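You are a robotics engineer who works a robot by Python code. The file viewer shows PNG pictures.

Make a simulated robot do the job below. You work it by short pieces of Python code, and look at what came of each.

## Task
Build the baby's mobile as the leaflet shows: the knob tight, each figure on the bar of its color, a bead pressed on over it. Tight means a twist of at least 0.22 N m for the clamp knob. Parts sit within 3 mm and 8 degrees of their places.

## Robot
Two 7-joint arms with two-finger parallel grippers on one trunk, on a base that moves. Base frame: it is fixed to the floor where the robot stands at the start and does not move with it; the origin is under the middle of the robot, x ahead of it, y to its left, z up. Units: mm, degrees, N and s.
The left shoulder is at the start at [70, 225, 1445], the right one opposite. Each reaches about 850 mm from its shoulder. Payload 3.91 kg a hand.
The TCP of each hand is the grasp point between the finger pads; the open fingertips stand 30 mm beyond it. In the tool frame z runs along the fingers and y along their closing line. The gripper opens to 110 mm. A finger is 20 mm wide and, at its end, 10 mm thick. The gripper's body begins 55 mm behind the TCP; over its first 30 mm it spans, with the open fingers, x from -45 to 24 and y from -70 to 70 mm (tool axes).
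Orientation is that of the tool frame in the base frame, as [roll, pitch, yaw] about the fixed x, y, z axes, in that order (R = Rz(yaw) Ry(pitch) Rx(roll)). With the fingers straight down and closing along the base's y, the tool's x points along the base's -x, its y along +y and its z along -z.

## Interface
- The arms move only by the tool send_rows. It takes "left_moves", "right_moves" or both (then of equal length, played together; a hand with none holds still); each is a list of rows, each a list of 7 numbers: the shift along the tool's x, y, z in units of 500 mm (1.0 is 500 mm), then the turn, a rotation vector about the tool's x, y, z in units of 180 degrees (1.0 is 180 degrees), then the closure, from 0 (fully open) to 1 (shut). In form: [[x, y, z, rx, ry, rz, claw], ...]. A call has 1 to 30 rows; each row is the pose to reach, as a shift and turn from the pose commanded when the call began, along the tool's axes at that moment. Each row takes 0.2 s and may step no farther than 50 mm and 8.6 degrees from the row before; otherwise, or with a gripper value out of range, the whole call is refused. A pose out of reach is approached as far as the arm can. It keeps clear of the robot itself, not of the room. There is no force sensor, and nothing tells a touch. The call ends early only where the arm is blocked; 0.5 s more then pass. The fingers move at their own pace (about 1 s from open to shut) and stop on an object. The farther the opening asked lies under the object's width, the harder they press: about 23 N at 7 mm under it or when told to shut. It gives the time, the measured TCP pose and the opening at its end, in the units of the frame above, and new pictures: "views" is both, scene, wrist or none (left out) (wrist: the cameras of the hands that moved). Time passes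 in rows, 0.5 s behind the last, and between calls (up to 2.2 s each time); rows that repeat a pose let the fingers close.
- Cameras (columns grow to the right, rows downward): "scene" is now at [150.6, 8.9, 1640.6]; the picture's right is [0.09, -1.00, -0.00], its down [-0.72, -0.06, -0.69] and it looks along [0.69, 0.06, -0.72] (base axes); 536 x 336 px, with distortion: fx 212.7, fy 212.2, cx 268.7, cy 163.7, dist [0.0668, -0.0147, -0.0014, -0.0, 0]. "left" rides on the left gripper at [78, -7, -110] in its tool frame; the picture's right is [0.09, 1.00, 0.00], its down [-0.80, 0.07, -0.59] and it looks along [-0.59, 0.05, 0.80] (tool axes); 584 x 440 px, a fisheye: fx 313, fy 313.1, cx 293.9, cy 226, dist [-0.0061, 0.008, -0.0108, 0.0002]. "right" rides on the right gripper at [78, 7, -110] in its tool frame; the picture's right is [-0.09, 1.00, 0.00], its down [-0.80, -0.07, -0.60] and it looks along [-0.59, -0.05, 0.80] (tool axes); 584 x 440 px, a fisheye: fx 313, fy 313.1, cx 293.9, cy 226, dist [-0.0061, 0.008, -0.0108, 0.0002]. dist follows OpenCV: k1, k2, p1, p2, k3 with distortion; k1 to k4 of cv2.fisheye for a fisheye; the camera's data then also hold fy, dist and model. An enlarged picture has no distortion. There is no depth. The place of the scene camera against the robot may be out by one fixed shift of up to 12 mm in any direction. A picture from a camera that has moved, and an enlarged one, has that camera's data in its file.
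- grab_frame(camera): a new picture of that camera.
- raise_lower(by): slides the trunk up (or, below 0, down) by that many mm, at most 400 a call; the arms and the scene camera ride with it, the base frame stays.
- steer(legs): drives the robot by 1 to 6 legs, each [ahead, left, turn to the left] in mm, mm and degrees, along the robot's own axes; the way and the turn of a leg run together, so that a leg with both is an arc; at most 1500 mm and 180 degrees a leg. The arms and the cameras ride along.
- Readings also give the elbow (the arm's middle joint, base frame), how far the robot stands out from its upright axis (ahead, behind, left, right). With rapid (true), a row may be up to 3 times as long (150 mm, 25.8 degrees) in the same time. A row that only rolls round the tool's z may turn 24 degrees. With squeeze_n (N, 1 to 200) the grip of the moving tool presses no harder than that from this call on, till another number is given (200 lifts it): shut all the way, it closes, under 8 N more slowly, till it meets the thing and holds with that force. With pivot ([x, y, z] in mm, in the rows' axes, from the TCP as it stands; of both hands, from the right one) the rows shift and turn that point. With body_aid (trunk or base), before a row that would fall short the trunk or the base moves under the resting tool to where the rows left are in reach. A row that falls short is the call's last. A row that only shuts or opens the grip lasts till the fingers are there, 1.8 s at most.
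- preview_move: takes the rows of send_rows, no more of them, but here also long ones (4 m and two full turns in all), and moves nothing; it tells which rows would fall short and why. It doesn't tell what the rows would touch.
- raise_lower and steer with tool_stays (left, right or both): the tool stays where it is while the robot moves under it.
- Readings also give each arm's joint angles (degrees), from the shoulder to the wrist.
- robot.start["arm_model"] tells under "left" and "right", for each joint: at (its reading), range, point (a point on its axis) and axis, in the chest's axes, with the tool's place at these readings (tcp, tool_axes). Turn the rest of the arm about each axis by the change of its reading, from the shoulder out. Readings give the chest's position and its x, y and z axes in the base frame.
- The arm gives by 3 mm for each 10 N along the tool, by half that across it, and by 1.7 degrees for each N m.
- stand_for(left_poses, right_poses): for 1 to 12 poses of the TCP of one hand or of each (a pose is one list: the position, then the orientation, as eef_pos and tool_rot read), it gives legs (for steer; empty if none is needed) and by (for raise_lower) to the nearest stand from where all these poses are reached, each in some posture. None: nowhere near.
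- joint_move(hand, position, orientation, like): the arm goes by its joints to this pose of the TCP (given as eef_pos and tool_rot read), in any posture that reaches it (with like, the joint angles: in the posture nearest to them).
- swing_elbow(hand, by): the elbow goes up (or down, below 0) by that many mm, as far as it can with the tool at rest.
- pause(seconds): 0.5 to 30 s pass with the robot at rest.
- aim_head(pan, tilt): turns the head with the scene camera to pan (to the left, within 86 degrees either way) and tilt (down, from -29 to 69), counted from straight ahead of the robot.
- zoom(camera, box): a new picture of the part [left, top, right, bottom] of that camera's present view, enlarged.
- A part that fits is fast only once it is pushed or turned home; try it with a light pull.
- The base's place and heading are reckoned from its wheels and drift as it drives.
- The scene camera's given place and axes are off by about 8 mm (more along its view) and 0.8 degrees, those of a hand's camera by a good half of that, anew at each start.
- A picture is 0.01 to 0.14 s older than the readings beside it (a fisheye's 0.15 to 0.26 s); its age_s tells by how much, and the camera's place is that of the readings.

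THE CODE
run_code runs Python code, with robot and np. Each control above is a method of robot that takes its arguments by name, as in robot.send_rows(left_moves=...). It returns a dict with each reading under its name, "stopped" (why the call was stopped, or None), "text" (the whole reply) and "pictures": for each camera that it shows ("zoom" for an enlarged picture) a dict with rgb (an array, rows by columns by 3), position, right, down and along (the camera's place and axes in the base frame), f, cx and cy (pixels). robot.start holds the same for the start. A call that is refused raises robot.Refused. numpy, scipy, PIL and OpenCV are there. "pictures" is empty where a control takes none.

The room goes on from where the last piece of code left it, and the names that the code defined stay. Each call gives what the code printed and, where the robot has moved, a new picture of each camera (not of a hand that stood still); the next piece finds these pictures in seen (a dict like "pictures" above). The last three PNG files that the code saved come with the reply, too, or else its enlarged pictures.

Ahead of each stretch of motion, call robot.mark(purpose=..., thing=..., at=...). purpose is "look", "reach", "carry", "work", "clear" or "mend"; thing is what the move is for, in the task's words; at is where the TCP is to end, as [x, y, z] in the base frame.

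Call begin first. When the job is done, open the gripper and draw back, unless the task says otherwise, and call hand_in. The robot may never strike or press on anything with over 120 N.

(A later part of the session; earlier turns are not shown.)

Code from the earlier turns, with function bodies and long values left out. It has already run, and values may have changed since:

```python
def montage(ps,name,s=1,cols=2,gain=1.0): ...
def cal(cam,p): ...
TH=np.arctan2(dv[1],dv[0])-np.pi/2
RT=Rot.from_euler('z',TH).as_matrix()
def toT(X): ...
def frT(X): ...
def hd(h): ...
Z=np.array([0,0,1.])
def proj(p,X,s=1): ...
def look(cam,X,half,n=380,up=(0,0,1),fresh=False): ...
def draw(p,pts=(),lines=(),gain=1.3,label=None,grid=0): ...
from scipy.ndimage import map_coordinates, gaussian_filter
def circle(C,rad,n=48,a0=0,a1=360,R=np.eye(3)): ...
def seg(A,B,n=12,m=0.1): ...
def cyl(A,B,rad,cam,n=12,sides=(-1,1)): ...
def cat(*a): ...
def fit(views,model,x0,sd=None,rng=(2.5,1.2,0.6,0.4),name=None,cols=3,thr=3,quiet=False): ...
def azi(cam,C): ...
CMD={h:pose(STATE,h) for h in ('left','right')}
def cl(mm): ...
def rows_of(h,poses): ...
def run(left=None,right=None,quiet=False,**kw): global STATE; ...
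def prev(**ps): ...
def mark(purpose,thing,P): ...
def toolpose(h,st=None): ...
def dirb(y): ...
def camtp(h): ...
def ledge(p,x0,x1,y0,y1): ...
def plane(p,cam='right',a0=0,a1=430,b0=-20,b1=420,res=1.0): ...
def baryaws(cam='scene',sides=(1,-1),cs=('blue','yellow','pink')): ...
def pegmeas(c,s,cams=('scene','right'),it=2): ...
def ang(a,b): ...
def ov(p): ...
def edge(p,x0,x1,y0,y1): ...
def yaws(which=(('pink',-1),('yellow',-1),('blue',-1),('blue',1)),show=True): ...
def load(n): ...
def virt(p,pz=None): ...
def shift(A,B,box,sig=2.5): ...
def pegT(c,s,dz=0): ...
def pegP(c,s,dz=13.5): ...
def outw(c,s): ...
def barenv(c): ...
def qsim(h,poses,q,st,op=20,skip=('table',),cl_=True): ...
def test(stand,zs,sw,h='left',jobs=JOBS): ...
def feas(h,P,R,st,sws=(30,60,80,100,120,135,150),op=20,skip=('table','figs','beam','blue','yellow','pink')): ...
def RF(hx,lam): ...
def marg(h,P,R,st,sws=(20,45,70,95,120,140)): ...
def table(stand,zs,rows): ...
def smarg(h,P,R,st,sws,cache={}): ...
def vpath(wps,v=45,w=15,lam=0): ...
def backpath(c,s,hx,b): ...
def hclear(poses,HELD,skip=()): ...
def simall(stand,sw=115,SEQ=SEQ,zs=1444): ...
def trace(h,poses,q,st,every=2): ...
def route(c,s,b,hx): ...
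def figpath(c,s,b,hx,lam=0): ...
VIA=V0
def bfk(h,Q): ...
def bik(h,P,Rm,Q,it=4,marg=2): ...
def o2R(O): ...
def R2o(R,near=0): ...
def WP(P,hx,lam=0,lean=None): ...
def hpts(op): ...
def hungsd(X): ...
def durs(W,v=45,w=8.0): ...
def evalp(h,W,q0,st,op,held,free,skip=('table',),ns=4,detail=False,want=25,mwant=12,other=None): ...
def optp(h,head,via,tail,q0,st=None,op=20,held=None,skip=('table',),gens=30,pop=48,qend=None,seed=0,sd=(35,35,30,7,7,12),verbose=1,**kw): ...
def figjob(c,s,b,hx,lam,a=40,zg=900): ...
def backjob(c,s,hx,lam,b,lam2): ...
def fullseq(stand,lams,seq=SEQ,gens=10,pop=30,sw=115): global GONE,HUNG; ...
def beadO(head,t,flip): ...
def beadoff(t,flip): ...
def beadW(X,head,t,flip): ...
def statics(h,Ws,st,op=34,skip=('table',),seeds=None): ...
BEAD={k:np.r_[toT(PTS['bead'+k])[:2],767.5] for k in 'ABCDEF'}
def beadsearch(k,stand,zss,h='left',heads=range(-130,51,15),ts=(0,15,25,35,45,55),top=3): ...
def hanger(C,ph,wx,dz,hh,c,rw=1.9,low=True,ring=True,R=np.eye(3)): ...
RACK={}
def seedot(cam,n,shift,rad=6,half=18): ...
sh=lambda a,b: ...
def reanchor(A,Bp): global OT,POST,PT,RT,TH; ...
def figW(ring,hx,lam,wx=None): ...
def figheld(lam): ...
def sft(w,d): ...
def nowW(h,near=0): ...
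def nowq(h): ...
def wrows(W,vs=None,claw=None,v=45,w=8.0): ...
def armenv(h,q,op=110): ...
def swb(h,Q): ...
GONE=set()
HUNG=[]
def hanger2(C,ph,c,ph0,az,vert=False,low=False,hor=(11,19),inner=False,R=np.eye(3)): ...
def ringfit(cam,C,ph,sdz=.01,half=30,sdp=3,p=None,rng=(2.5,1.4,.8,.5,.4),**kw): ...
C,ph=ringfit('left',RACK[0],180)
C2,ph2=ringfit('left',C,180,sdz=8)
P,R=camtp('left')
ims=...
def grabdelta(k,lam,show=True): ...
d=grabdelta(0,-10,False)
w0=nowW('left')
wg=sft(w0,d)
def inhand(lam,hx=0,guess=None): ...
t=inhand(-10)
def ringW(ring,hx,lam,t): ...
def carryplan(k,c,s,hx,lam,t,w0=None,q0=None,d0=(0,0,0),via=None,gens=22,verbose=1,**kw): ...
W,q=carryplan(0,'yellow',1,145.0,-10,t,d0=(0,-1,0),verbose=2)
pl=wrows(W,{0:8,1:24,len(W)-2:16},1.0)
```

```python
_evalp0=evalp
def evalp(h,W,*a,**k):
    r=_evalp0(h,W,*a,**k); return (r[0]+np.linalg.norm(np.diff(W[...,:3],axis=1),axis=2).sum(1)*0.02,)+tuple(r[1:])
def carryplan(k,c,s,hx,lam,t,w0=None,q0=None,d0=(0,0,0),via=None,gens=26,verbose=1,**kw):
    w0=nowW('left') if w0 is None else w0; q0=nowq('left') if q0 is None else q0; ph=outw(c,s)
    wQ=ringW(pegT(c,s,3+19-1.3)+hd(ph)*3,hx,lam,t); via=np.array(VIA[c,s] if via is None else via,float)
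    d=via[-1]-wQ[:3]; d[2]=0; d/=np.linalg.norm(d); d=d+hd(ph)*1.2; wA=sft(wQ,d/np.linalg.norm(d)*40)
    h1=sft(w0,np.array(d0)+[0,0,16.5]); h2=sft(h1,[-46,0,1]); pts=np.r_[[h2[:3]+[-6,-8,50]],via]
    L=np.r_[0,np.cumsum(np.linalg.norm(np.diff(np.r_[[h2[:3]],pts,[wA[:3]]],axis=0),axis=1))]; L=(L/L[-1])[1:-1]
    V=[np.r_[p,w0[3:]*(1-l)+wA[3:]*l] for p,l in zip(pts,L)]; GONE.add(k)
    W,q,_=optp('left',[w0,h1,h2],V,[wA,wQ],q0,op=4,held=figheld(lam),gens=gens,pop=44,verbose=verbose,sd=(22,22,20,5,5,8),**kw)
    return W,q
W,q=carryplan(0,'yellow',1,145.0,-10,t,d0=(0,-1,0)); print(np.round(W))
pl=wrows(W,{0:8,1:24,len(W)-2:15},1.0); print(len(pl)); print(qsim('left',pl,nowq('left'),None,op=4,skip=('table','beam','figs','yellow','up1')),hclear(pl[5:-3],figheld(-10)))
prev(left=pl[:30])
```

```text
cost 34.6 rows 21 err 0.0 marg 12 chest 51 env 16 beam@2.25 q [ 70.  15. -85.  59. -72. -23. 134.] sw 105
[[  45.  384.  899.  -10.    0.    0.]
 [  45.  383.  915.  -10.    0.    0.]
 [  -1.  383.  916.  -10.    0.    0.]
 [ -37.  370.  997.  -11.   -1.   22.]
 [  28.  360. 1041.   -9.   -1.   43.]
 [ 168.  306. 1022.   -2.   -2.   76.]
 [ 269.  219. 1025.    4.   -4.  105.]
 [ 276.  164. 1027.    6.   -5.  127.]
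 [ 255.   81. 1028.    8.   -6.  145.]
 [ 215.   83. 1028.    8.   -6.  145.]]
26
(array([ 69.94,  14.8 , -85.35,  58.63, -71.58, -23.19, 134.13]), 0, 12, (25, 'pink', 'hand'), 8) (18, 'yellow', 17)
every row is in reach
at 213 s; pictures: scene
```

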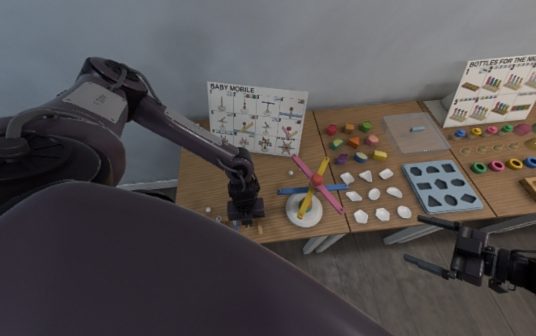

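```python
W,q=carryplan(0,'yellow',1,145.0,-10,t,d0=(0,-1,0),want=36); print(np.round(W))
pl=wrows(W,{0:8,1:24,len(W)-2:15},1.0); print(len(pl)); res=qsim('left',pl,nowq('left'),None,op=4,skip=('table','beam','figs','yellow','up1')); hc=hclear(pl[5:-4],figheld(-10)); print(res,hc)
assert res[1]==0 and res[3][0]>20 and hc[0]>18
mark('carry','yellow star',pl[-1][0]-Z*19)
r=run(left=pl)
def align(c,s,t,hx,side=True):
    P,R=camtp('left'); C,ph=ringfit('left',toT(P+R@t),hx+180,sdz=1.0,hor=None,sdp=.01,half=34); p=ringfit.p; im1=fit.ims[0]; tn=R.T@(frT(C)-P)
    print('ring T',C,'in tool',tn,'hand',R2o(RT.T@toolpose('left')[1],hx))
    X=pegP(c,s); ims=[draw(p,[X,X-Z*13.5])]
    if side: ims+=[draw(look('right',X-Z*5,36,n=520),[X,frT(C)]),draw(look('scene',X,36,n=520),[X,frT(C)])]
    montage([im1]+ims,'a.png',cols=2); return C,p
C,p=align('yellow',1,t,145)
```

```text
cost 35.8 rows 21 err 0.0 marg 11 chest 40 env 18 yellow@8.0 q [ 69.  15. -84.  59. -72. -24. 134.] sw 104
[[  45.  384.  899.  -10.    0.    0.]
 [  45.  383.  915.  -10.    0.    0.]
 [  -1.  383.  916.  -10.    0.    0.]
 [ -62.  371.  979.  -12.   -2.   19.]
 [  14.  354. 1053.   -6.   -2.   40.]
 [ 185.  310. 1034.    0.   -3.   75.]
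 [ 271.  231. 1035.    6.   -5.  102.]
 [ 278.  155. 1028.    7.   -6.  128.]
 [ 255.   81. 1028.    8.   -6.  145.]
 [ 215.   83. 1028.    8.   -6.  145.]]
27
(array([ 69.47,  14.8 , -84.42,  58.5 , -71.86, -23.9 , 133.68]), 0, 12, (37, 'pink', 'hand'), 7) (34, 'beam', 3)
t 218.9 stopped None chest z 1441.6
  left T [ 214.91   83.04 1027.4 ] err [-0.39 -0.43 -0.88] [ 0.39  0.5  -0.16] open 3.5 q [ 70.  15. -85.  60. -73. -23. 135.] sw 105
ring T [ 198.29   98.29 1018.48] in tool [22.58  0.15  5.89] hand [  7.99  -5.13 144.77]
at 219 s; pictures: scene, left, a.png
```

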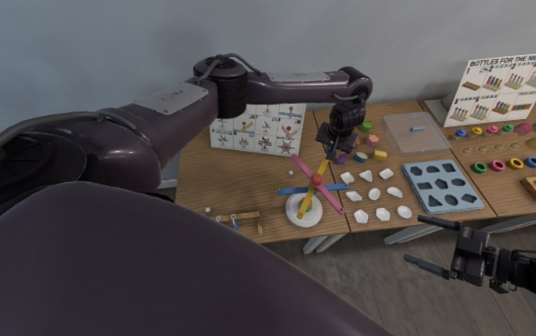

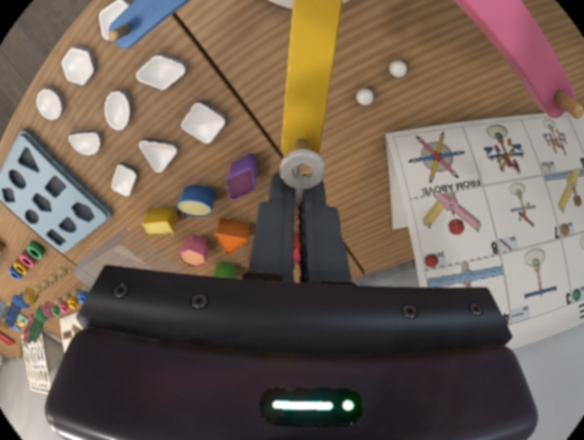

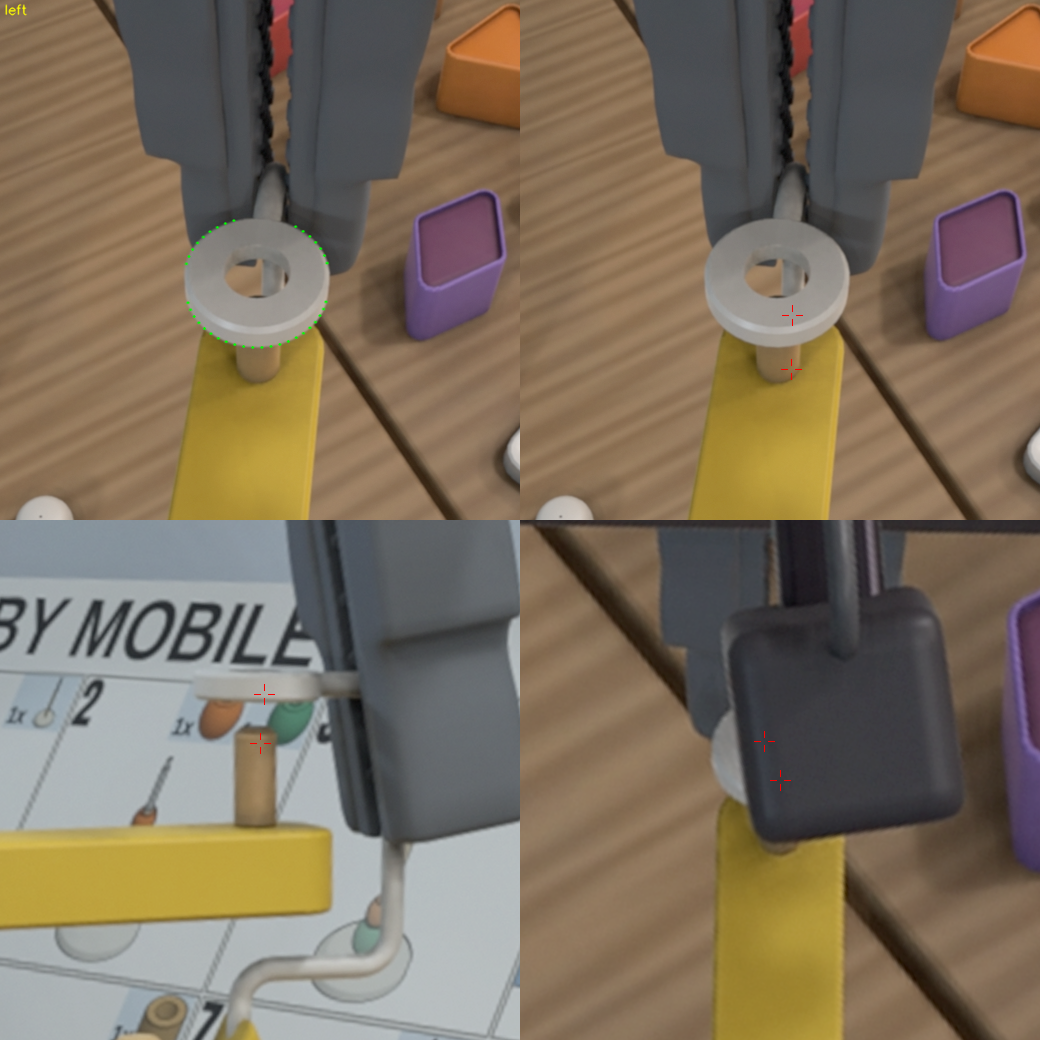

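```python
def raysolve(items):
    "items: (unit ray, relative vector, weight): combine the parts across each ray"
    A=np.eye(3)*1e-4; b=np.mean([i[1] for i in items],0)*1e-4
    for w,d,k in items: M=(np.eye(3)-np.outer(w,w))*k; A+=M; b+=M@d
    return np.linalg.solve(A,b)
def fitacross(p,model,X0,rng=(3,1.8,1,.6,.4),sd=4):
    c=cal(p['cam'],p)['position']; w=(X0-c)/np.linalg.norm(X0-c); u=np.cross(w,Z); u/=np.linalg.norm(u); v=np.cross(w,u)
    x=fit([p],lambda x,c_,k:model(X0+x[0]*u+x[1]*v,c_),[0,0],sd=[sd,sd],rng=rng,quiet=True); return X0+x[0]*u+x[1]*v,w
def pegbase(h0,h1,az): return lambda X,c:cat(cyl(X+Z*h0,X+Z*h1,3.0,c,7),circle(X,3.0,9,az-65,az+65))
def seeoff(c,s,t,hx,side='right',hvis=4.5,dside=(0,0,0),dleft=(0,0,0)):
    P,R=camtp('left'); Cg=P+R@t; Xg=pegP(c,s,0); pb=hx+180+np.degrees(TH); items=[]; ims=[]
    for cam in ('left',side):
        if cam is None: continue
        sh_=RT@np.array(dside if cam!='left' else (0,0,0),float); p=look(cam,(Cg+Xg)/2+sh_,24,n=480); pos=cal(cam,p)['position']; az=azi(pos,Cg)
        Cr,w=fitacross(p,lambda X,c_:hanger2(X,pb,c_,pb,az,hor=None),Cg+sh_,rng=(2,1,.6,.4) if cam=='left' else (4,2.5,1.2,.6,.4)); Lr=hanger2(Cr,pb,pos,pb,az,hor=None)[0]
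        m=pegbase(0.5,hvis if cam=='left' else 11,az) if cam=='left' else (lambda X,c_:cat(cyl(X+Z*1,X+Z*11,3.0,c_,8),circle(X,3.0,7,az-60,az+60),circle(X+Z*13.3,2.3,5,az+130,az+230)))
        Xp,w2=fitacross(p,m,Xg+(RT@np.array(dleft,float) if cam=='left' else Cr-Cg-(items[0][1]-(Cg-Xg))),rng=(2.6,1.4,.7,.4) if cam=='left' else (2,1.2,.7,.4)); w=(w+w2)/np.linalg.norm(w+w2)
        items.append((w,Cr-Xp,1.0)); ims.append(draw(p,lines=[Lr,m(Xp,pos)[0]],label=cam)); print(' ',cam,'ring-peg',RT.T@(Cr-Xp),'peg seen off',RT.T@(Xp-Xg))
    d=RT.T@raysolve(items); print('ring top - peg base',d,'res',[np.round(np.linalg.norm(np.cross(w,RT@d-x)),2) for w,x,k in items]); montage(ims,'a.png'); return d
t=np.array([22.6,0.15,5.8]); d=seeoff('yellow',1,t,145,dside=(0,0,2.5),dleft=(-1,-1.3,0))
```

```text
left ring-peg [ 4.59  4.47 20.2 ] peg seen off [-2.01 -3.55  0.17]
  right ring-peg [ 3.61  5.91 19.87] peg seen off [-0.15 -6.39  3.15]
ring top - peg base [ 3.87  5.22 20.31] res [np.float64(0.83), np.float64(0.83)]
at 219 s; pictures: a.png
```

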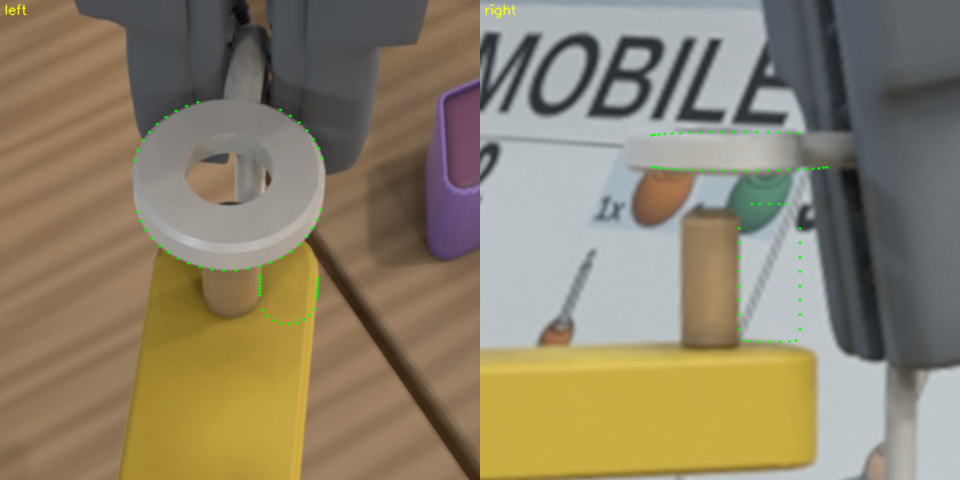

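```python
def fitacross(p,model,X0,span=5.0,rng=(.7,.5,.4)):
    pc=cal(p['cam'],p); c=pc['position']; w=(X0-c)/np.linalg.norm(X0-c); u=np.cross(w,Z); u/=np.linalg.norm(u); v=np.cross(w,u)
    P,T=model(X0,c); uv=proj(pc,P); tt=proj(pc,P+0.05*T)-uv; tt/=np.linalg.norm(tt,axis=1)[:,None]; nr=np.c_[-tt[:,1],tt[:,0]]
    im=p['rgb'].astype(float); gx=gaussian_filter(im,(2,2,0),order=(0,1,0)); gy=gaussian_filter(im,(2,2,0),order=(1,0,0))
    du=proj(pc,X0+u)-proj(pc,X0); dv=proj(pc,X0+v)-proj(pc,X0); g=np.arange(-span,span+.01,0.2); A,B=np.meshgrid(g,g); S=A.ravel()[:,None]*du+B.ravel()[:,None]*dv
    Q=np.clip(np.round(uv[None]+S[:,None]).astype(int),0,im.shape[0]-1); G=gx[Q[...,1],Q[...,0]]*nr[None,:,0:1]+gy[Q[...,1],Q[...,0]]*nr[None,:,1:2]
    sc=np.sqrt(np.clip(np.linalg.norm(G,axis=2),0,9)).mean(1)-0.002*(A.ravel()**2+B.ravel()**2); j=sc.argmax(); X1=X0+A.ravel()[j]*u+B.ravel()[j]*v
    x=fit([p],lambda x,c_,k:model(X1+x[0]*u+x[1]*v,c_),[0,0],sd=[1,1],rng=rng,quiet=True); return X1+x[0]*u+x[1]*v,w
def ringside(X,c,pb,az):
    e=np.cross(Z,c-X); e/=np.linalg.norm(e); sides=[s for s in (-1,1) if s*e@dirb(pb)<0.9]
    return cat(hanger2(X,pb,c,pb,az,hor=None),*[seg(X-Z*0.6+s*9*e,X-Z*2.4+s*9*e,6,0) for s in sides])
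def seeoff(c,s,t,hx,side='right',hvis=4.5):
    P,R=camtp('left'); Cg=P+R@t; Xg=pegP(c,s,0); pb=hx+180+np.degrees(TH); items=[]; ims=[]
    for cam in ('left',side):
        if cam is None: continue
        p=look(cam,(Cg+Xg)/2,24,n=480); pos=cal(cam,p)['position']; az=azi(pos,Cg)
        mr=(lambda X,c_:hanger2(X,pb,c_,pb,az,hor=None)) if cam=='left' else (lambda X,c_:ringside(X,c_,pb,az))
        Cr,w=fitacross(p,mr,Cg,span=2 if cam=='left' else 5.5)
        m=pegbase(0.5,hvis,az) if cam=='left' else (lambda X,c_:cat(cyl(X+Z*1,X+Z*11,3.0,c_,8),circle(X,3.0,7,az-60,az+60),circle(X+Z*13.3,2.3,5,az+130,az+230)))
        Xp,w2=fitacross(p,m,Xg,span=4); w=(w+w2)/np.linalg.norm(w+w2)
        items.append((w,Cr-Xp,1.0)); ims.append(draw(p,lines=[mr(Cr,pos)[0],m(Xp,pos)[0]],label=cam)); print(' ',cam,'ring-peg',RT.T@(Cr-Xp),'peg seen off',RT.T@(Xp-Xg))
    d=RT.T@raysolve(items); print('ring top - peg base',d,'res',[float(np.round(np.linalg.norm(np.cross(w,RT@d-x)),2)) for w,x,k in items]); montage(ims,'a.png'); return d
d=seeoff('yellow',1,t,145)
```

```text
left ring-peg [ 1.29 -0.52 20.13] peg seen off [1.29 1.44 0.24]
  right ring-peg [ 2.73  0.2  17.31] peg seen off [-0.18  0.61  1.95]
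ring top - peg base [ 2.21 -0.77 17.7 ] res [0.61, 0.61]
at 219 s; pictures: a.png
```

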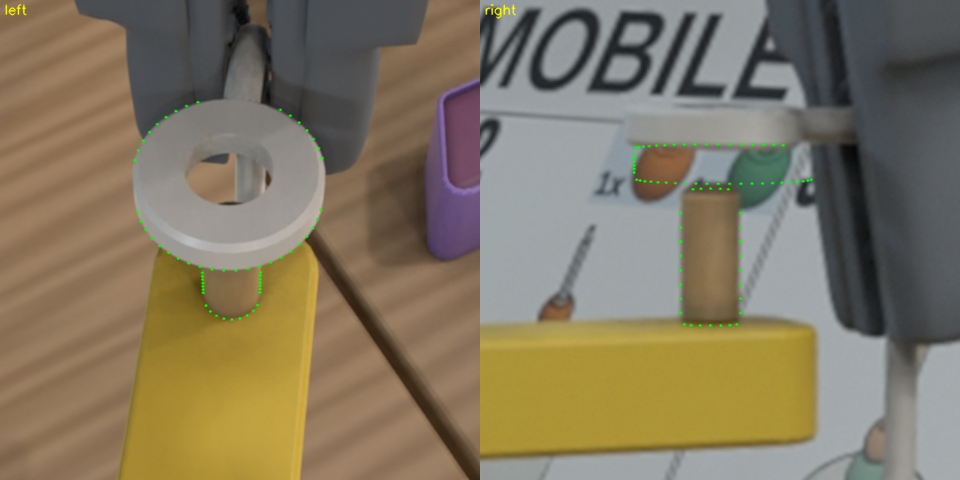

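```python
def seeoff(c,s,t,hx,side='right',hvis=4.5,sspan=1.8):
    P,R=camtp('left'); Cg=P+R@t; Xg=pegP(c,s,0); pb=hx+180+np.degrees(TH); items=[]; ims=[]
    Cg2=Cg+Z*(toolpose('left')[0][2]-P[2]); Xg=Xg+Z*(Cg[2]-Cg2[2])
    for cam in ('left',side):
        if cam is None: continue
        p=look(cam,(Cg+Xg)/2,24,n=480); pos=cal(cam,p)['position']; az=azi(pos,Cg)
        mr=(lambda X,c_:hanger2(X,pb,c_,pb,az,hor=None)) if cam=='left' else (lambda X,c_:ringside(X,c_,pb,az))
        m=pegbase(0.5,hvis,az) if cam=='left' else (lambda X,c_:cat(cyl(X+Z*1,X+Z*11,3.0,c_,8),circle(X,3.0,7,az-60,az+60),circle(X+Z*13.3,2.3,5,az+130,az+230)))
        Xp,w2=fitacross(p,m,Xg,span=4.5)
        Cr,w=fitacross(p,mr,Cg if cam=='left' else Xp+items[0][1],span=2 if cam=='left' else sspan); w=(w+w2)/np.linalg.norm(w+w2)
        items.append((w,Cr-Xp,1.0)); ims.append(draw(p,lines=[mr(Cr,pos)[0],m(Xp,pos)[0]],label=cam)); print(' ',cam,'ring-peg',RT.T@(Cr-Xp),'peg seen off',RT.T@(Xp-Xg))
    d=RT.T@raysolve(items); print('ring top - peg base',d,'res',[float(np.round(np.linalg.norm(np.cross(w,RT@d-x)),2)) for w,x,k in items]); montage(ims,'a.png'); return d
d=seeoff('yellow',1,t,145)
def lower(d,hx,gap=0.5):
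    w0=nowW('left',hx); dz=d[2]-3-gap; dxy=np.r_[-d[:2],0]
    pl=wrows([w0,sft(w0,dxy-Z*min(2.5,max(d[2]-19,0.3))),sft(w0,dxy-Z*dz)],{0:3,1:7},1.0); return pl
if np.linalg.norm(d-[0.5,-0.1,21.0])>0.8: d=np.array([0.5,-0.1,21.0])
pl=lower(d,145); print(len(pl)); r=run(left=pl)
X=pegP('yellow',1,3); montage([draw(look('left',X,24,n=480)),draw(look('right',X,24,n=480))],'b.png')
```

```text
left ring-peg [ 1.39 -0.58 19.91] peg seen off [1.2  1.51 0.18]
  right ring-peg [ 1.19 -0.16 21.19] peg seen off [-0.21  0.59  1.66]
ring top - peg base [ 0.78 -0.3  21.15] res [0.13, 0.13]
4
t 220.5 stopped None chest z 1441.6
  left T [ 214.01   82.46 1009.9 ] err [ 0.02 -1.21 -0.72] [ 0.39  0.5  -0.16] open 3.5 q [ 69.  14. -86.  58. -70. -23. 134.] sw 106
at 221 s; pictures: scene, left, a.png, b.png
```

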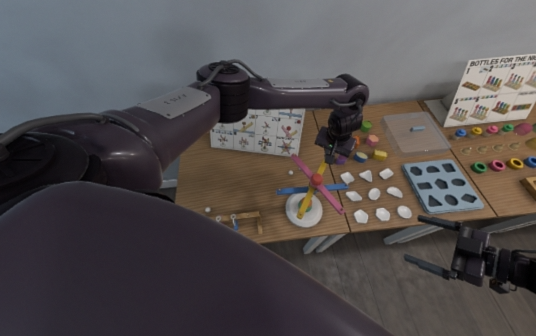

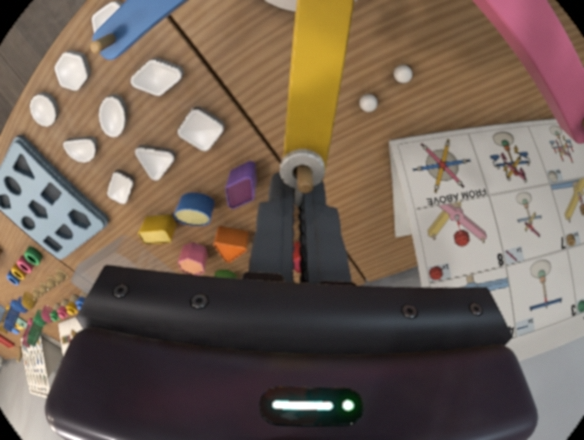

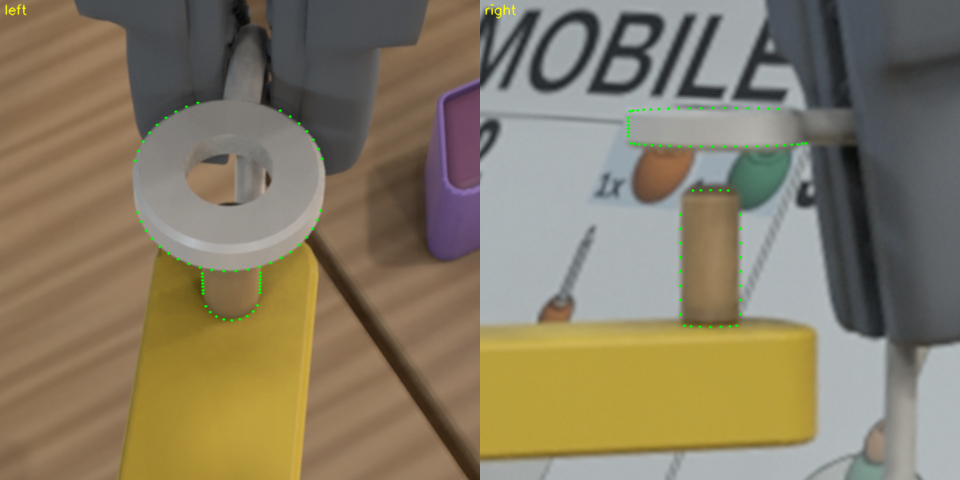

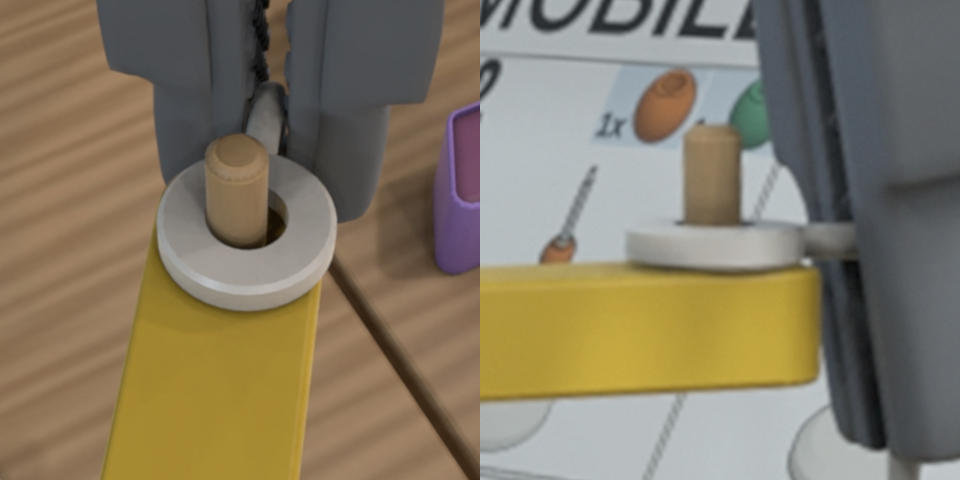

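```python
def rackcheck(ks,cam='scene'):
    ims=[]
    for k in ks:
        C,ph=ringfit(cam,RACK[k],180,vert=True,rng=(1.6,1,.6,.4)); print('rack',k,C-RACK[k],round(ph,1)); ims.append(fit.ims[0])
    montage(ims,'c.png',cols=3)
rackcheck([1,2])
def backplan(c,s,hx,wend,sw=114,gens=20,op=26,over=None,verbose=1,out=8,**kw):
    w0=nowW('left',hx); U=sft(w0,hd(outw(c,s))*out+Z*30); wE=sft(wend,[-1.5,-2,24]); via=[]
    over=(c,s) not in (('blue',1),('yellow',-1)) if over is None else over
    for l in (0.15,0.5,0.82):
        x=U*(1-l)+wE*l; x[2]=max(x[2]+20,1105 if (l<0.7 and over) else 0); via.append(x)
    return optp('left',[w0,U],via,[wE,wend],nowq('left'),op=op,gens=gens,pop=40,sd=(25,25,20,5,5,8),want=32,verbose=verbose,qend=lambda Q:np.clip(np.abs(swb('left',Q)-sw)-3,0,None)**2*0.02,**kw)[:2]
HUNG.append(('yellow',1))
lam=-6; wG=figW(RACK[1],0,lam); W,q=backplan('yellow',1,145,sft(wG,[-2.5,0,25])); print(np.round(W))
pl=[(*CMD['left'],cl(26))]+wrows(W,{0:22,len(W)-2:18},cl(26)); res=qsim('left',pl,nowq('left'),None,op=26,skip=('table','beam','figs','yellow','hung')); print(len(pl),res); prev(left=pl[:30])
```

```text
rack 1 [-0.05  0.38 -0.  ] 180.1
rack 2 [-0.17  0.62 -0.  ] 181.9
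  cost 34.6 rows 20 err 0.0 marg 2 chest 118 env 21 hung@1.25 q [  63.   63. -121.  118.  -43.  -28.   -6.] sw 109
[[ 215.   83. 1011.    8.   -6.  145.]
 [ 221.   79. 1041.    8.   -6.  145.]
 [ 209.  129. 1130.    8.   -5.  122.]
 [ 129.  273. 1063.    3.  -13.   61.]
 [  62.  388.  980.   -3.   -4.   19.]
 [  42.  431.  951.   -6.   -0.    0.]
 [  44.  433.  927.   -6.   -0.    0.]]
24 (array([  62.15,   63.44, -119.38,  117.7 ,  -43.57,  -27.82,   -6.76]), 0, 2, (30, 'pink', 'hand'), 8)
every row is in reach
at 221 s; pictures: scene, c.png
```

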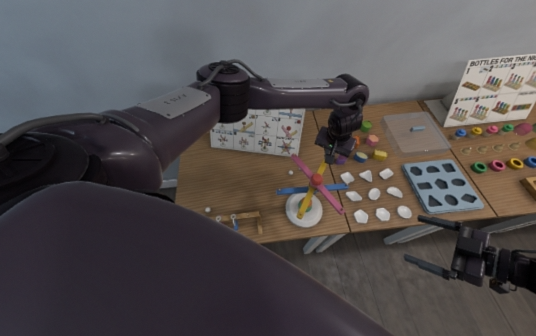

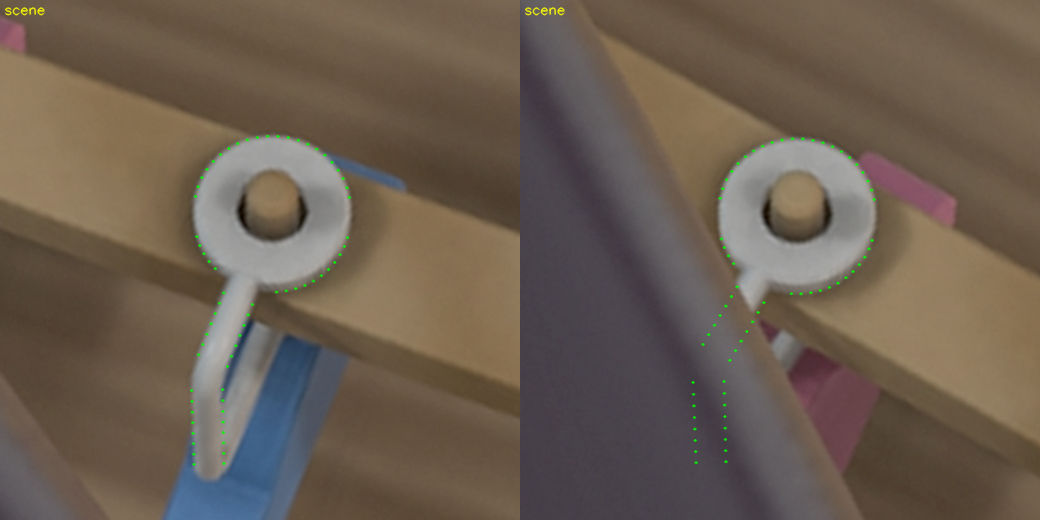

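```python
best=None
for seed in (0,1):
    W,q=backplan('yellow',1,145,sft(wG,[-2.5,0,25]),gens=35,seed=seed,mwant=15,over=bool(seed))
    pl=[(*CMD['left'],cl(26))]+wrows(W,{0:22,len(W)-2:18},cl(26)); res=qsim('left',pl,nowq('left'),None,op=26,skip=('table','beam','figs','yellow','hung')); print(len(pl),res)
    if res[1]==0 and res[3][0]>20 and (best is None or res[2]>best[0]): best=(res[2],W,pl)
print(np.round(best[1])); pl=best[2]; assert best[0]>=5
mark('clear','yellow star',pl[3][0]); 
r=run(left=pl[:1],quiet=True); mark('reach','blue cloud',frT(wG[:3])); r=run(left=pl[1:])
d=grabdelta(1,-6,False); ims=list(fit.ims)
X=pegP('yellow',1,-30); montage(ims+[draw(look('right',X,70,n=520)),draw(look('scene',X+Z*30,40,n=520))],'a.png',cols=3)
```

```text
cost 31.9 rows 20 err 0.0 marg 11 chest 105 env 21 hung@1.25 q [  59.   64. -116.  118.  -45.  -28.   -8.] sw 107
24 (array([  59.29,   64.17, -115.93,  117.61,  -44.64,  -28.33,   -7.6 ]), 0, 11, (28, 'pink', 'hand'), 7)
  cost 31.5 rows 20 err 0.0 marg 11 chest 117 env 23 hung@1.25 q [  60.   64. -117.  118.  -44.  -28.   -7.] sw 108
24 (array([  60.16,   63.97, -116.97,  117.64,  -44.33,  -28.18,   -7.35]), 0, 11, (29, 'pink', 'hand'), 10)
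[[ 215.   83. 1011.    8.   -6.  145.]
 [ 221.   79. 1041.    8.   -6.  145.]
 [ 267.  173. 1117.   10.  -16.  102.]
 [ 140.  320. 1051.    7.   -8.   65.]
 [  67.  393.  977.    4.   -4.   40.]
 [  42.  431.  951.   -6.   -0.    0.]
 [  44.  433.  927.   -6.   -0.    0.]]
t 227.2 stopped None chest z 1441.6
  left T [ 43.59 434.43 928.6 ] err [-0.97  1.5   1.5 ] [ 0.49  0.35 -0.19] open 26.2 q [  59.   64. -115.  118.  -46.  -29.   -7.] sw 107
ring [ 66.91 432.68 891.54] 180.0 size z 891.5 delta [  0.75  -1.66 -27.02] hand [-5.96  0.6  -0.13]
at 227 s; pictures: scene, left, a.png
```

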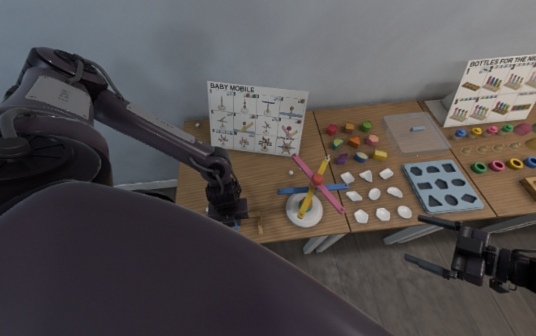

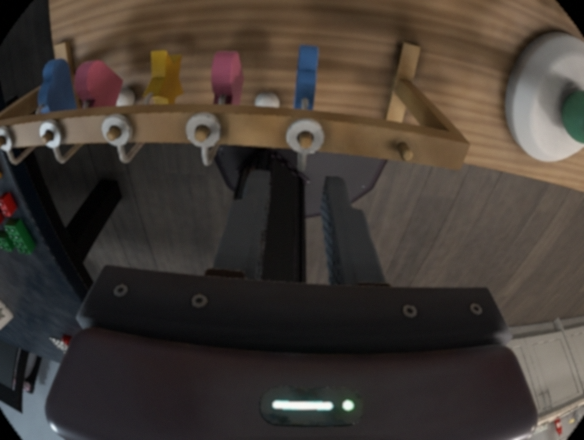

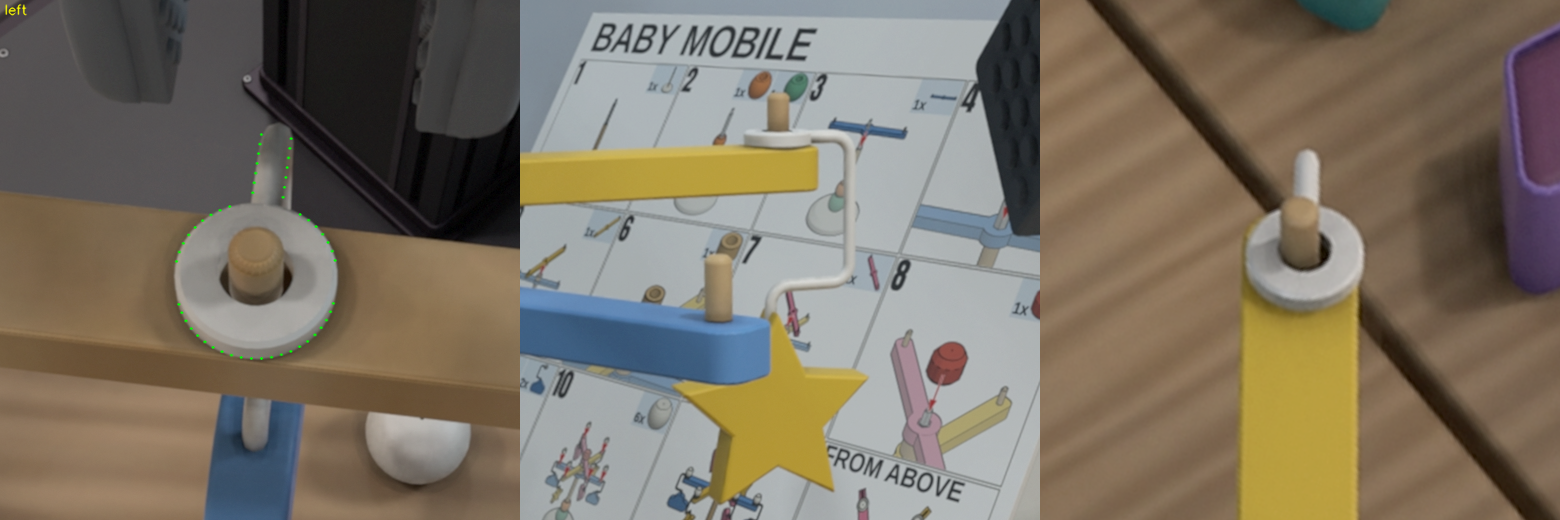

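```python
def pinch(d,thing,lam):
    w0=nowW('left'); wg=sft(w0,d); mark('reach',thing,frT(wg[:3]))
    pl=wrows([w0,sft(w0,[d[0],d[1],-5]),wg],{0:8,1:14},cl(26)); pl+=[(*pl[-1][:2],1.0)]
    r=run(left=pl); P,R=camtp('left'); t0=o2R(WP([0,0,0],0,lam)[3:]).T@(-figW([0,0,0],0,lam)[:3])
    C,ph=ringfit('left',toT(P+R@t0),180,sdz=3,hor=None,sdp=.01); t=R.T@(frT(C)-P); p=ringfit.p; im=fit.ims[0]
    az=azi(cal('left',p)['position'],frT(C)); m=lambda X,c_:cat(cyl(X+Z*1.5,X+Z*5.5,3.0,c_,7),circle(X+Z*6.6,2.7,9,az+115,az+245)); Xp,w=fitacross(p,m,frT(C),span=1.6)
    e=toT(Xp)-C; e=e-(RT.T@w)*e[2]/(RT.T@w)[2]; print('ring in tool',t,'nominal',t0,'peg-ring',e)
    montage([draw(p,lines=[m(Xp,cal('left',p)['position'])[0]]),im],'a.png'); return t,e
t,e=pinch(d,'blue cloud',-6)
VIA['blue',-1]=[[-35,330,990],[-85,230,1000],[-85,110,1000],[-20,20,1000],[40,-5,1000]]
W,q=carryplan(1,'blue',-1,88.43,-6,t,d0=(0,e[1]*0.8,0),want=36,gens=34,mwant=14); print(np.round(W))
pl=wrows(W,{0:8,1:24,len(W)-2:15},1.0); res=qsim('left',pl,nowq('left'),None,op=4,skip=('table','beam','figs','blue','up1')); hc=hclear(pl[5:-4],figheld(-6)); print(len(pl),res,hc); prev(left=pl[:30])
```

```text
t 229.3 stopped None chest z 1441.6
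  left T [ 43.99 432.06 903.  ] err [-0.84  0.72  2.93] [ 0.49  0.35 -0.19] open 3.4 q [  56.   61. -115.  113.  -42.  -28.   -9.] sw 108
ring in tool [23.05 -0.2   8.62] nominal [23.03  0.    8.54] peg-ring [0.59 0.95 0.  ]
  cost 30.4 rows 16 err 0.0 marg 12 chest 55 env 16 blue@9.0 q [ 66.  -0. -83.  48. -72. -22.  81.] sw 107
[[  44.  431.  900.   -6.    0.    0.]
 [  44.  432.  917.   -6.    0.    0.]
 [  -2.  432.  918.   -6.    0.    0.]
 [ -58.  367.  955.  -11.   -4.   13.]
 [ -47.  325.  973.  -11.   -5.   22.]
 [ -68.  259.  995.   -8.   -7.   32.]
 [-101.  107.  992.   -5.  -10.   59.]
 [ -54.   34.  998.   -4.   -9.   73.]
 [  25.   -6.  998.   -1.   -8.   87.]
 [  82.   -9. 1002.   -0.   -6.   88.]
 [ 102.   26. 1002.   -0.   -6.   88.]]
22 (array([ 65.7 ,  -0.32, -82.64,  48.04, -71.94, -21.79,  80.61]), 0, 12, (34, 'pink', 'hand'), 10) (39, 'blue', 12)
every row is in reach
at 229 s; pictures: scene, left, a.png
```

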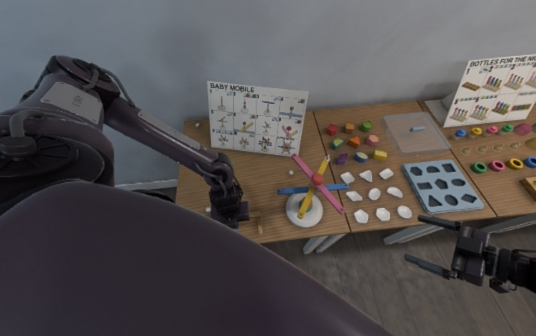

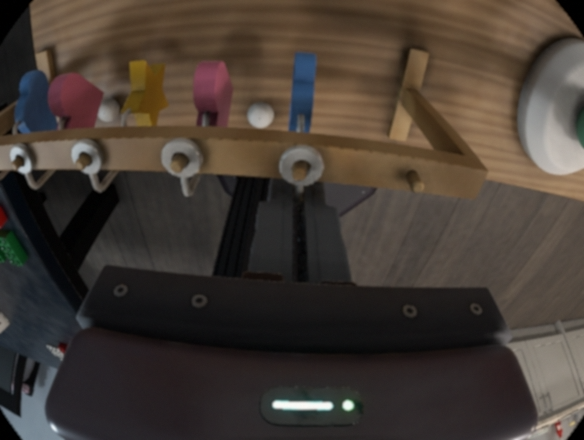

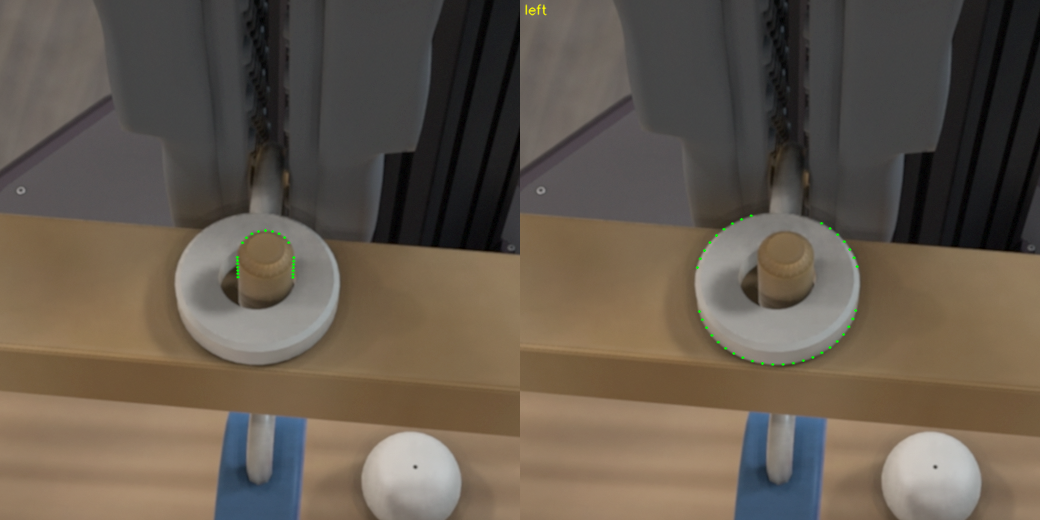

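```python
def carry(W,thing,c,s,t,hx,**kw):
    W=W.copy(); W[1:3,2]+=1.0
    pl=wrows(W,{0:8,1:24,len(W)-2:15},1.0); mark('carry',thing,pl[-1][0]-Z*19); r=run(left=pl)
    return seeoff(c,s,t,hx,**kw)
d=carry(W,'blue cloud','blue',-1,t,88.43)
```

```text
t 234.7 stopped None chest z 1440.7
  left T [ 101.57   26.72 1001.5 ] err [-1.12  0.67 -0.58] [ 0.33  0.58 -0.59] open 3.4 q [ 66.   1. -84.  51. -72. -21.  83.] sw 108
  left ring-peg [-1.84 -1.47 20.08] peg seen off [ 2.11 -0.55  0.36]
  right ring-peg [-1.81 -1.4  20.52] peg seen off [0.12 0.29 1.37]
ring top - peg base [-1.81 -1.32 20.48] res [0.07, 0.07]
at 235 s; pictures: scene, left, a.png
```

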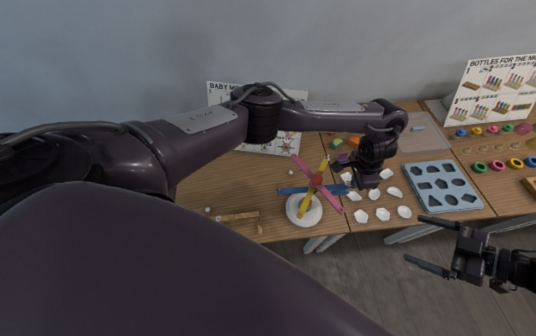

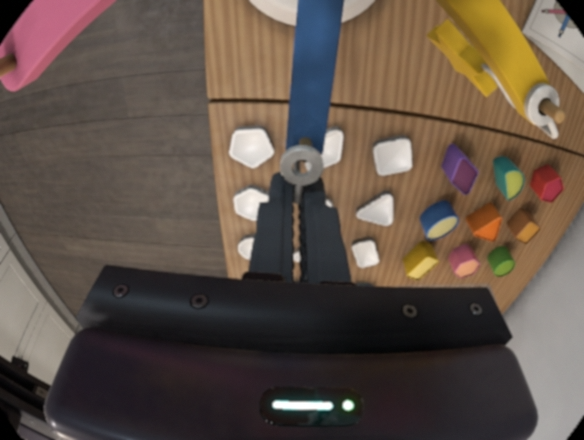

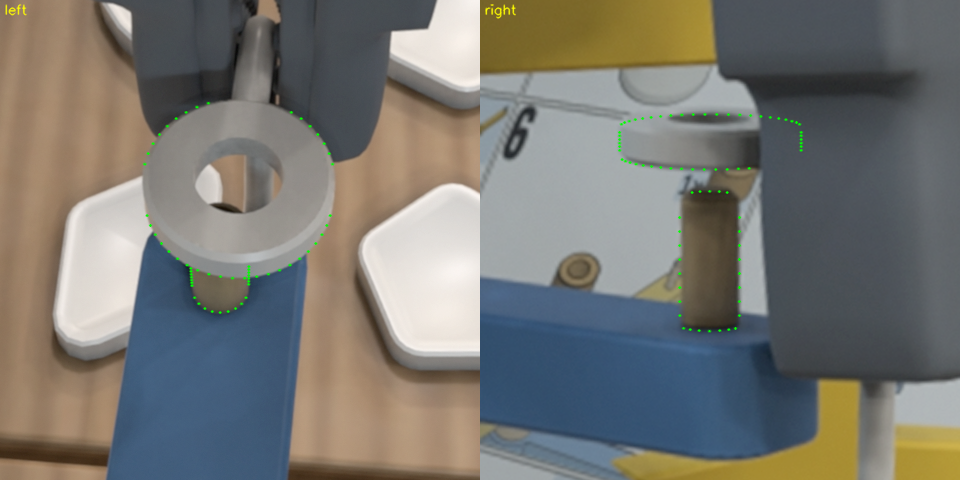

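```python
def seat(d,c,s,hx):
    r=run(left=lower(d,hx)); X=pegP(c,s,3); montage([draw(look('left',X,24,n=480)),draw(look('right',X,24,n=480))],'b.png')
seat(d,'blue',-1,88.43)
```

```text
t 236.0 stopped None chest z 1440.7
  left T [101.72  27.96 984.  ] err [-2.44 -0.36 -1.1 ] [ 0.33  0.58 -0.59] open 3.4 q [ 65.   0. -85.  49. -70. -21.  81.] sw 108
at 236 s; pictures: scene, left, b.png
```

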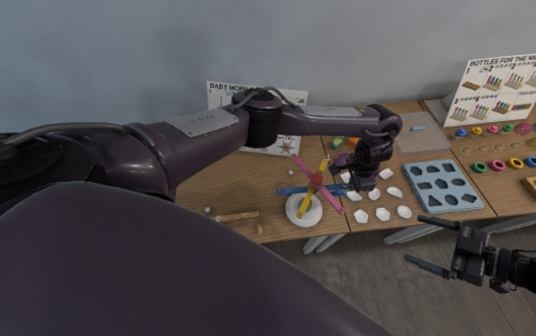

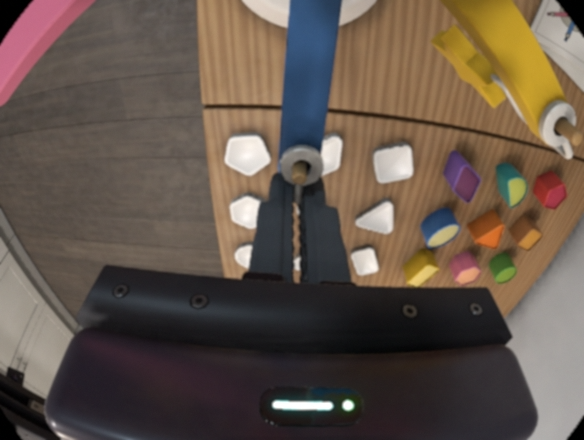

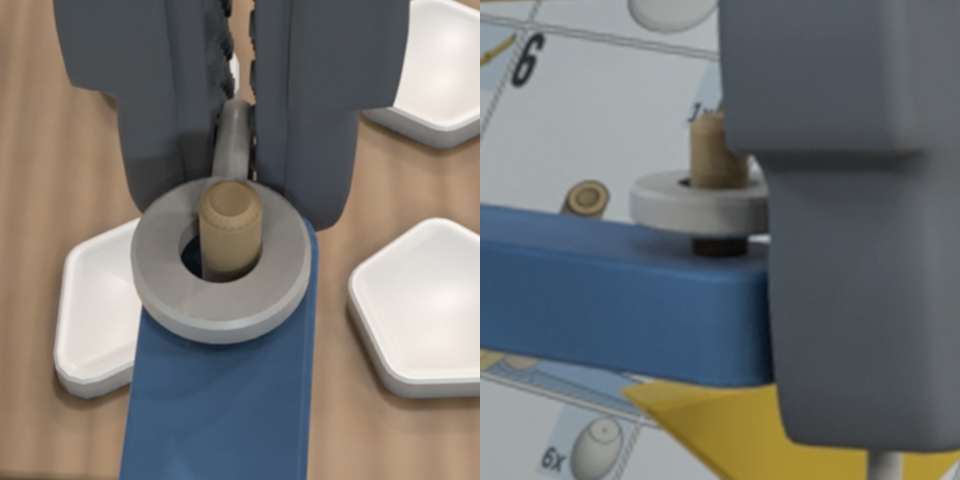

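```python
def release_to(c,s,hx,thing,k,lam,thing2,sw=114,gens=32,minm=5,seeds=(0,1),go=True):
    if (c,s) not in HUNG: HUNG.append((c,s))
    wG=figW(RACK[k],0,lam); best=None
    for seed in seeds:
        W,q=backplan(c,s,hx,sft(wG,[-2.5,0,25]),gens=gens,seed=seed,mwant=15,sw=sw)
        pl=wrows(W,{0:22,len(W)-2:18},cl(26)); res=qsim('left',pl,nowq('left'),None,op=26,skip=('table','beam','figs',c,'hung')); res2=qsim('left',pl[3:-3],qsim('left',pl[:3],nowq('left'),None,cl_=False)[0],None,op=26); print(len(pl),res,res2[3])
        if res[1]==0 and min(res[3][0],res2[3][0])>18 and (best is None or min(res[2],10)-len(pl)*0.3>best[0]): best=(min(res[2],10)-len(pl)*0.3,W,pl,res[2])
    print(np.round(best[1])); pl=best[2]; assert best[3]>=minm
    txt=robot.preview_move(left_moves=rows_of('left',pl[:30]))['text']; print(txt); assert 'every row' in txt
    if not go: return pl
    mark('clear',thing,pl[2][0]); run(left=[(*CMD['left'],cl(26))],quiet=True); mark('reach',thing2,frT(wG[:3])); run(left=pl)
    d=grabdelta(k,lam,False); X=pegP(c,s,-30); montage(list(fit.ims)+[draw(look('right',X,70,n=520)),draw(look('scene',X+Z*30,40,n=520),[pegP(c,s)])],'a.png',cols=3); return d
d=release_to('blue',-1,88.43,'blue cloud',2,-15,'pink heart')
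```

```text
cost 34.7 rows 14 err 0.0 marg 2 chest 125 env 23 hung@1.25 q [  64.   72. -123.  116.  -42.  -15.  -17.] sw 109
17 (array([  59.84,   73.16, -118.17,  115.63,  -42.94,  -15.15,  -17.68]), 0, 2, (34, 'knob', 'hand'), 13) (31, 'knob', 'hand')
  cost 34.8 rows 14 err 0.0 marg 2 chest 141 env 23 hung@1.25 q [  64.   72. -123.  116.  -42.  -15.  -17.] sw 109
17 (array([  60.78,   73.  , -119.28,  115.66,  -42.66,  -15.04,  -17.51]), 0, 2, (29, 'knob', 'hand'), 12) (31, 'knob', 'hand')
[[ 104.   27.  985.   -0.   -6.   88.]
 [ 104.   19. 1015.   -0.   -6.   88.]
 [  78.  118. 1123.    4.   -1.   63.]
 [  62.  269. 1100.   -8.  -15.   43.]
 [  51.  419.  984.  -11.   -2.   11.]
 [  44.  481.  951.  -15.   -0.    0.]
 [  46.  483.  927.  -15.   -0.    0.]]
Traceback (most recent call last):
  File "code179", line 13, in <module>
    d=release_to('blue',-1,88.43,'blue cloud',2,-15,'pink heart')
  File "code179", line 8, in release_to
    print(np.round(best[1])); pl=best[2]; assert best[3]>=minm
                                                 ^^^^^^^^^^^^^
AssertionError
at 236 s; pictures: none, as the robot has not moved
```

```python
def backplan(c,s,hx,wend,sw=114,gens=20,op=26,mode=0,verbose=1,out=8,**kw):
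    w0=nowW('left',hx); U=sft(w0,hd(outw(c,s))*out+Z*28); wE=sft(wend,[-1.5,-2,24]); via=[]
    if mode==0:
        over=(c,s) not in (('blue',1),('yellow',-1))
        for l in (0.15,0.5,0.82):
            x=U*(1-l)+wE*l; x[2]=max(x[2]+20,1105 if (l<0.7 and over) else 0); via.append(x)
    else:
        pts=np.array(VIA[c,s],float)[::-1].copy(); pts[:,2]=np.linspace(U[2]+5,wE[2]+45,len(pts)); L=np.r_[0,np.cumsum(np.linalg.norm(np.diff(np.r_[[U[:3]],pts,[wE[:3]]],axis=0),axis=1))]; L=(L/L[-1])[1:-1]
        via=[np.r_[p,U[3:]*(1-l)+wE[3:]*l] for p,l in zip(pts,L)]
    return optp('left',[w0,U],via,[wE,wend],nowq('left'),op=op,gens=gens,pop=40,sd=(25,25,20,6,6,8),want=32,verbose=verbose,qend=lambda Q:np.clip(np.abs(swb('left',Q)-sw)-3,0,None)**2*0.02,**kw)[:2]
def release_to(c,s,hx,thing,k,lam,thing2,sw=114,gens=32,minm=5,modes=(0,1),go=True):
    if (c,s) not in HUNG: HUNG.append((c,s))
    wG=figW(RACK[k],0,lam); best=None
    for mode in modes:
        W,q=backplan(c,s,hx,sft(wG,[-2.5,0,25]),gens=gens,mode=mode,mwant=15,sw=sw)
        pl=wrows(W,{0:22,len(W)-2:18},cl(26)); res=qsim('left',pl,nowq('left'),None,op=26,skip=('table','beam','figs',c,'hung')); res2=qsim('left',pl[3:-3],qsim('left',pl[:3],nowq('left'),None,cl_=False)[0],None,op=26); print(len(pl),res,res2[3])
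        sc=min(res[2],8)-len(pl)*0.3
        if res[1]==0 and min(res[3][0],res2[3][0])>18 and (best is None or sc>best[0]): best=(sc,W,pl,res[2])
    print(np.round(best[1])); pl=best[2]; assert best[3]>=minm
    txt=robot.preview_move(left_moves=rows_of('left',pl[:30]))['text']; print(txt); assert 'every row' in txt
    if not go: return pl
    mark('clear',thing,pl[2][0]); run(left=[(*CMD['left'],cl(26))],quiet=True); mark('reach',thing2,frT(wG[:3])); run(left=pl)
    d=grabdelta(k,lam,False); X=pegP(c,s,-30); montage(list(fit.ims)+[draw(look('right',X,70,n=520)),draw(look('scene',X+Z*30,40,n=520),[pegP(c,s)])],'a.png',cols=3); return d
d=release_to('blue',-1,88.43,'blue cloud',2,-15,'pink heart',modes=(1,))
```

```text
cost 30.5 rows 16 err 0.0 marg 11 chest 56 env 19 hung@1.25 q [  61.   73. -119.  116.  -43.  -15.  -18.] sw 108
19 (array([  60.23,   73.09, -118.63,  115.64,  -42.82,  -15.11,  -17.61]), 0, 12, (31, 'pink', 'hand'), 10) (28, 'pink', 'hand')
[[ 104.   27.  985.   -0.   -6.   88.]
 [ 104.   19. 1013.   -0.   -6.   88.]
 [  50.  -26. 1038.    2.  -15.   79.]
 [ -13.   32. 1015.    0.  -15.   63.]
 [ -66.  113. 1009.   -4.  -14.   46.]
 [ -56.  237.  995.   -7.  -15.   36.]
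 [ -29.  315. 1001.   -9.  -10.   30.]
 [  44.  481.  951.  -15.   -0.    0.]
 [  46.  483.  927.  -15.   -0.    0.]]
every row is in reach
t 241.7 stopped None chest z 1442.8
  left T [ 46.71 484.   928.2 ] err [0.   1.82 1.65] [ 0.32  0.72 -0.21] open 26.3 q [  59.   73. -116.  115.  -44.  -15.  -17.] sw 107
ring [ 67.01 482.23 891.38] 180.1 size z 891.4 delta [ -0.61  -2.48 -26.91] hand [-15.36   0.72  -0.06]
at 242 s; pictures: scene, left, a.png
```

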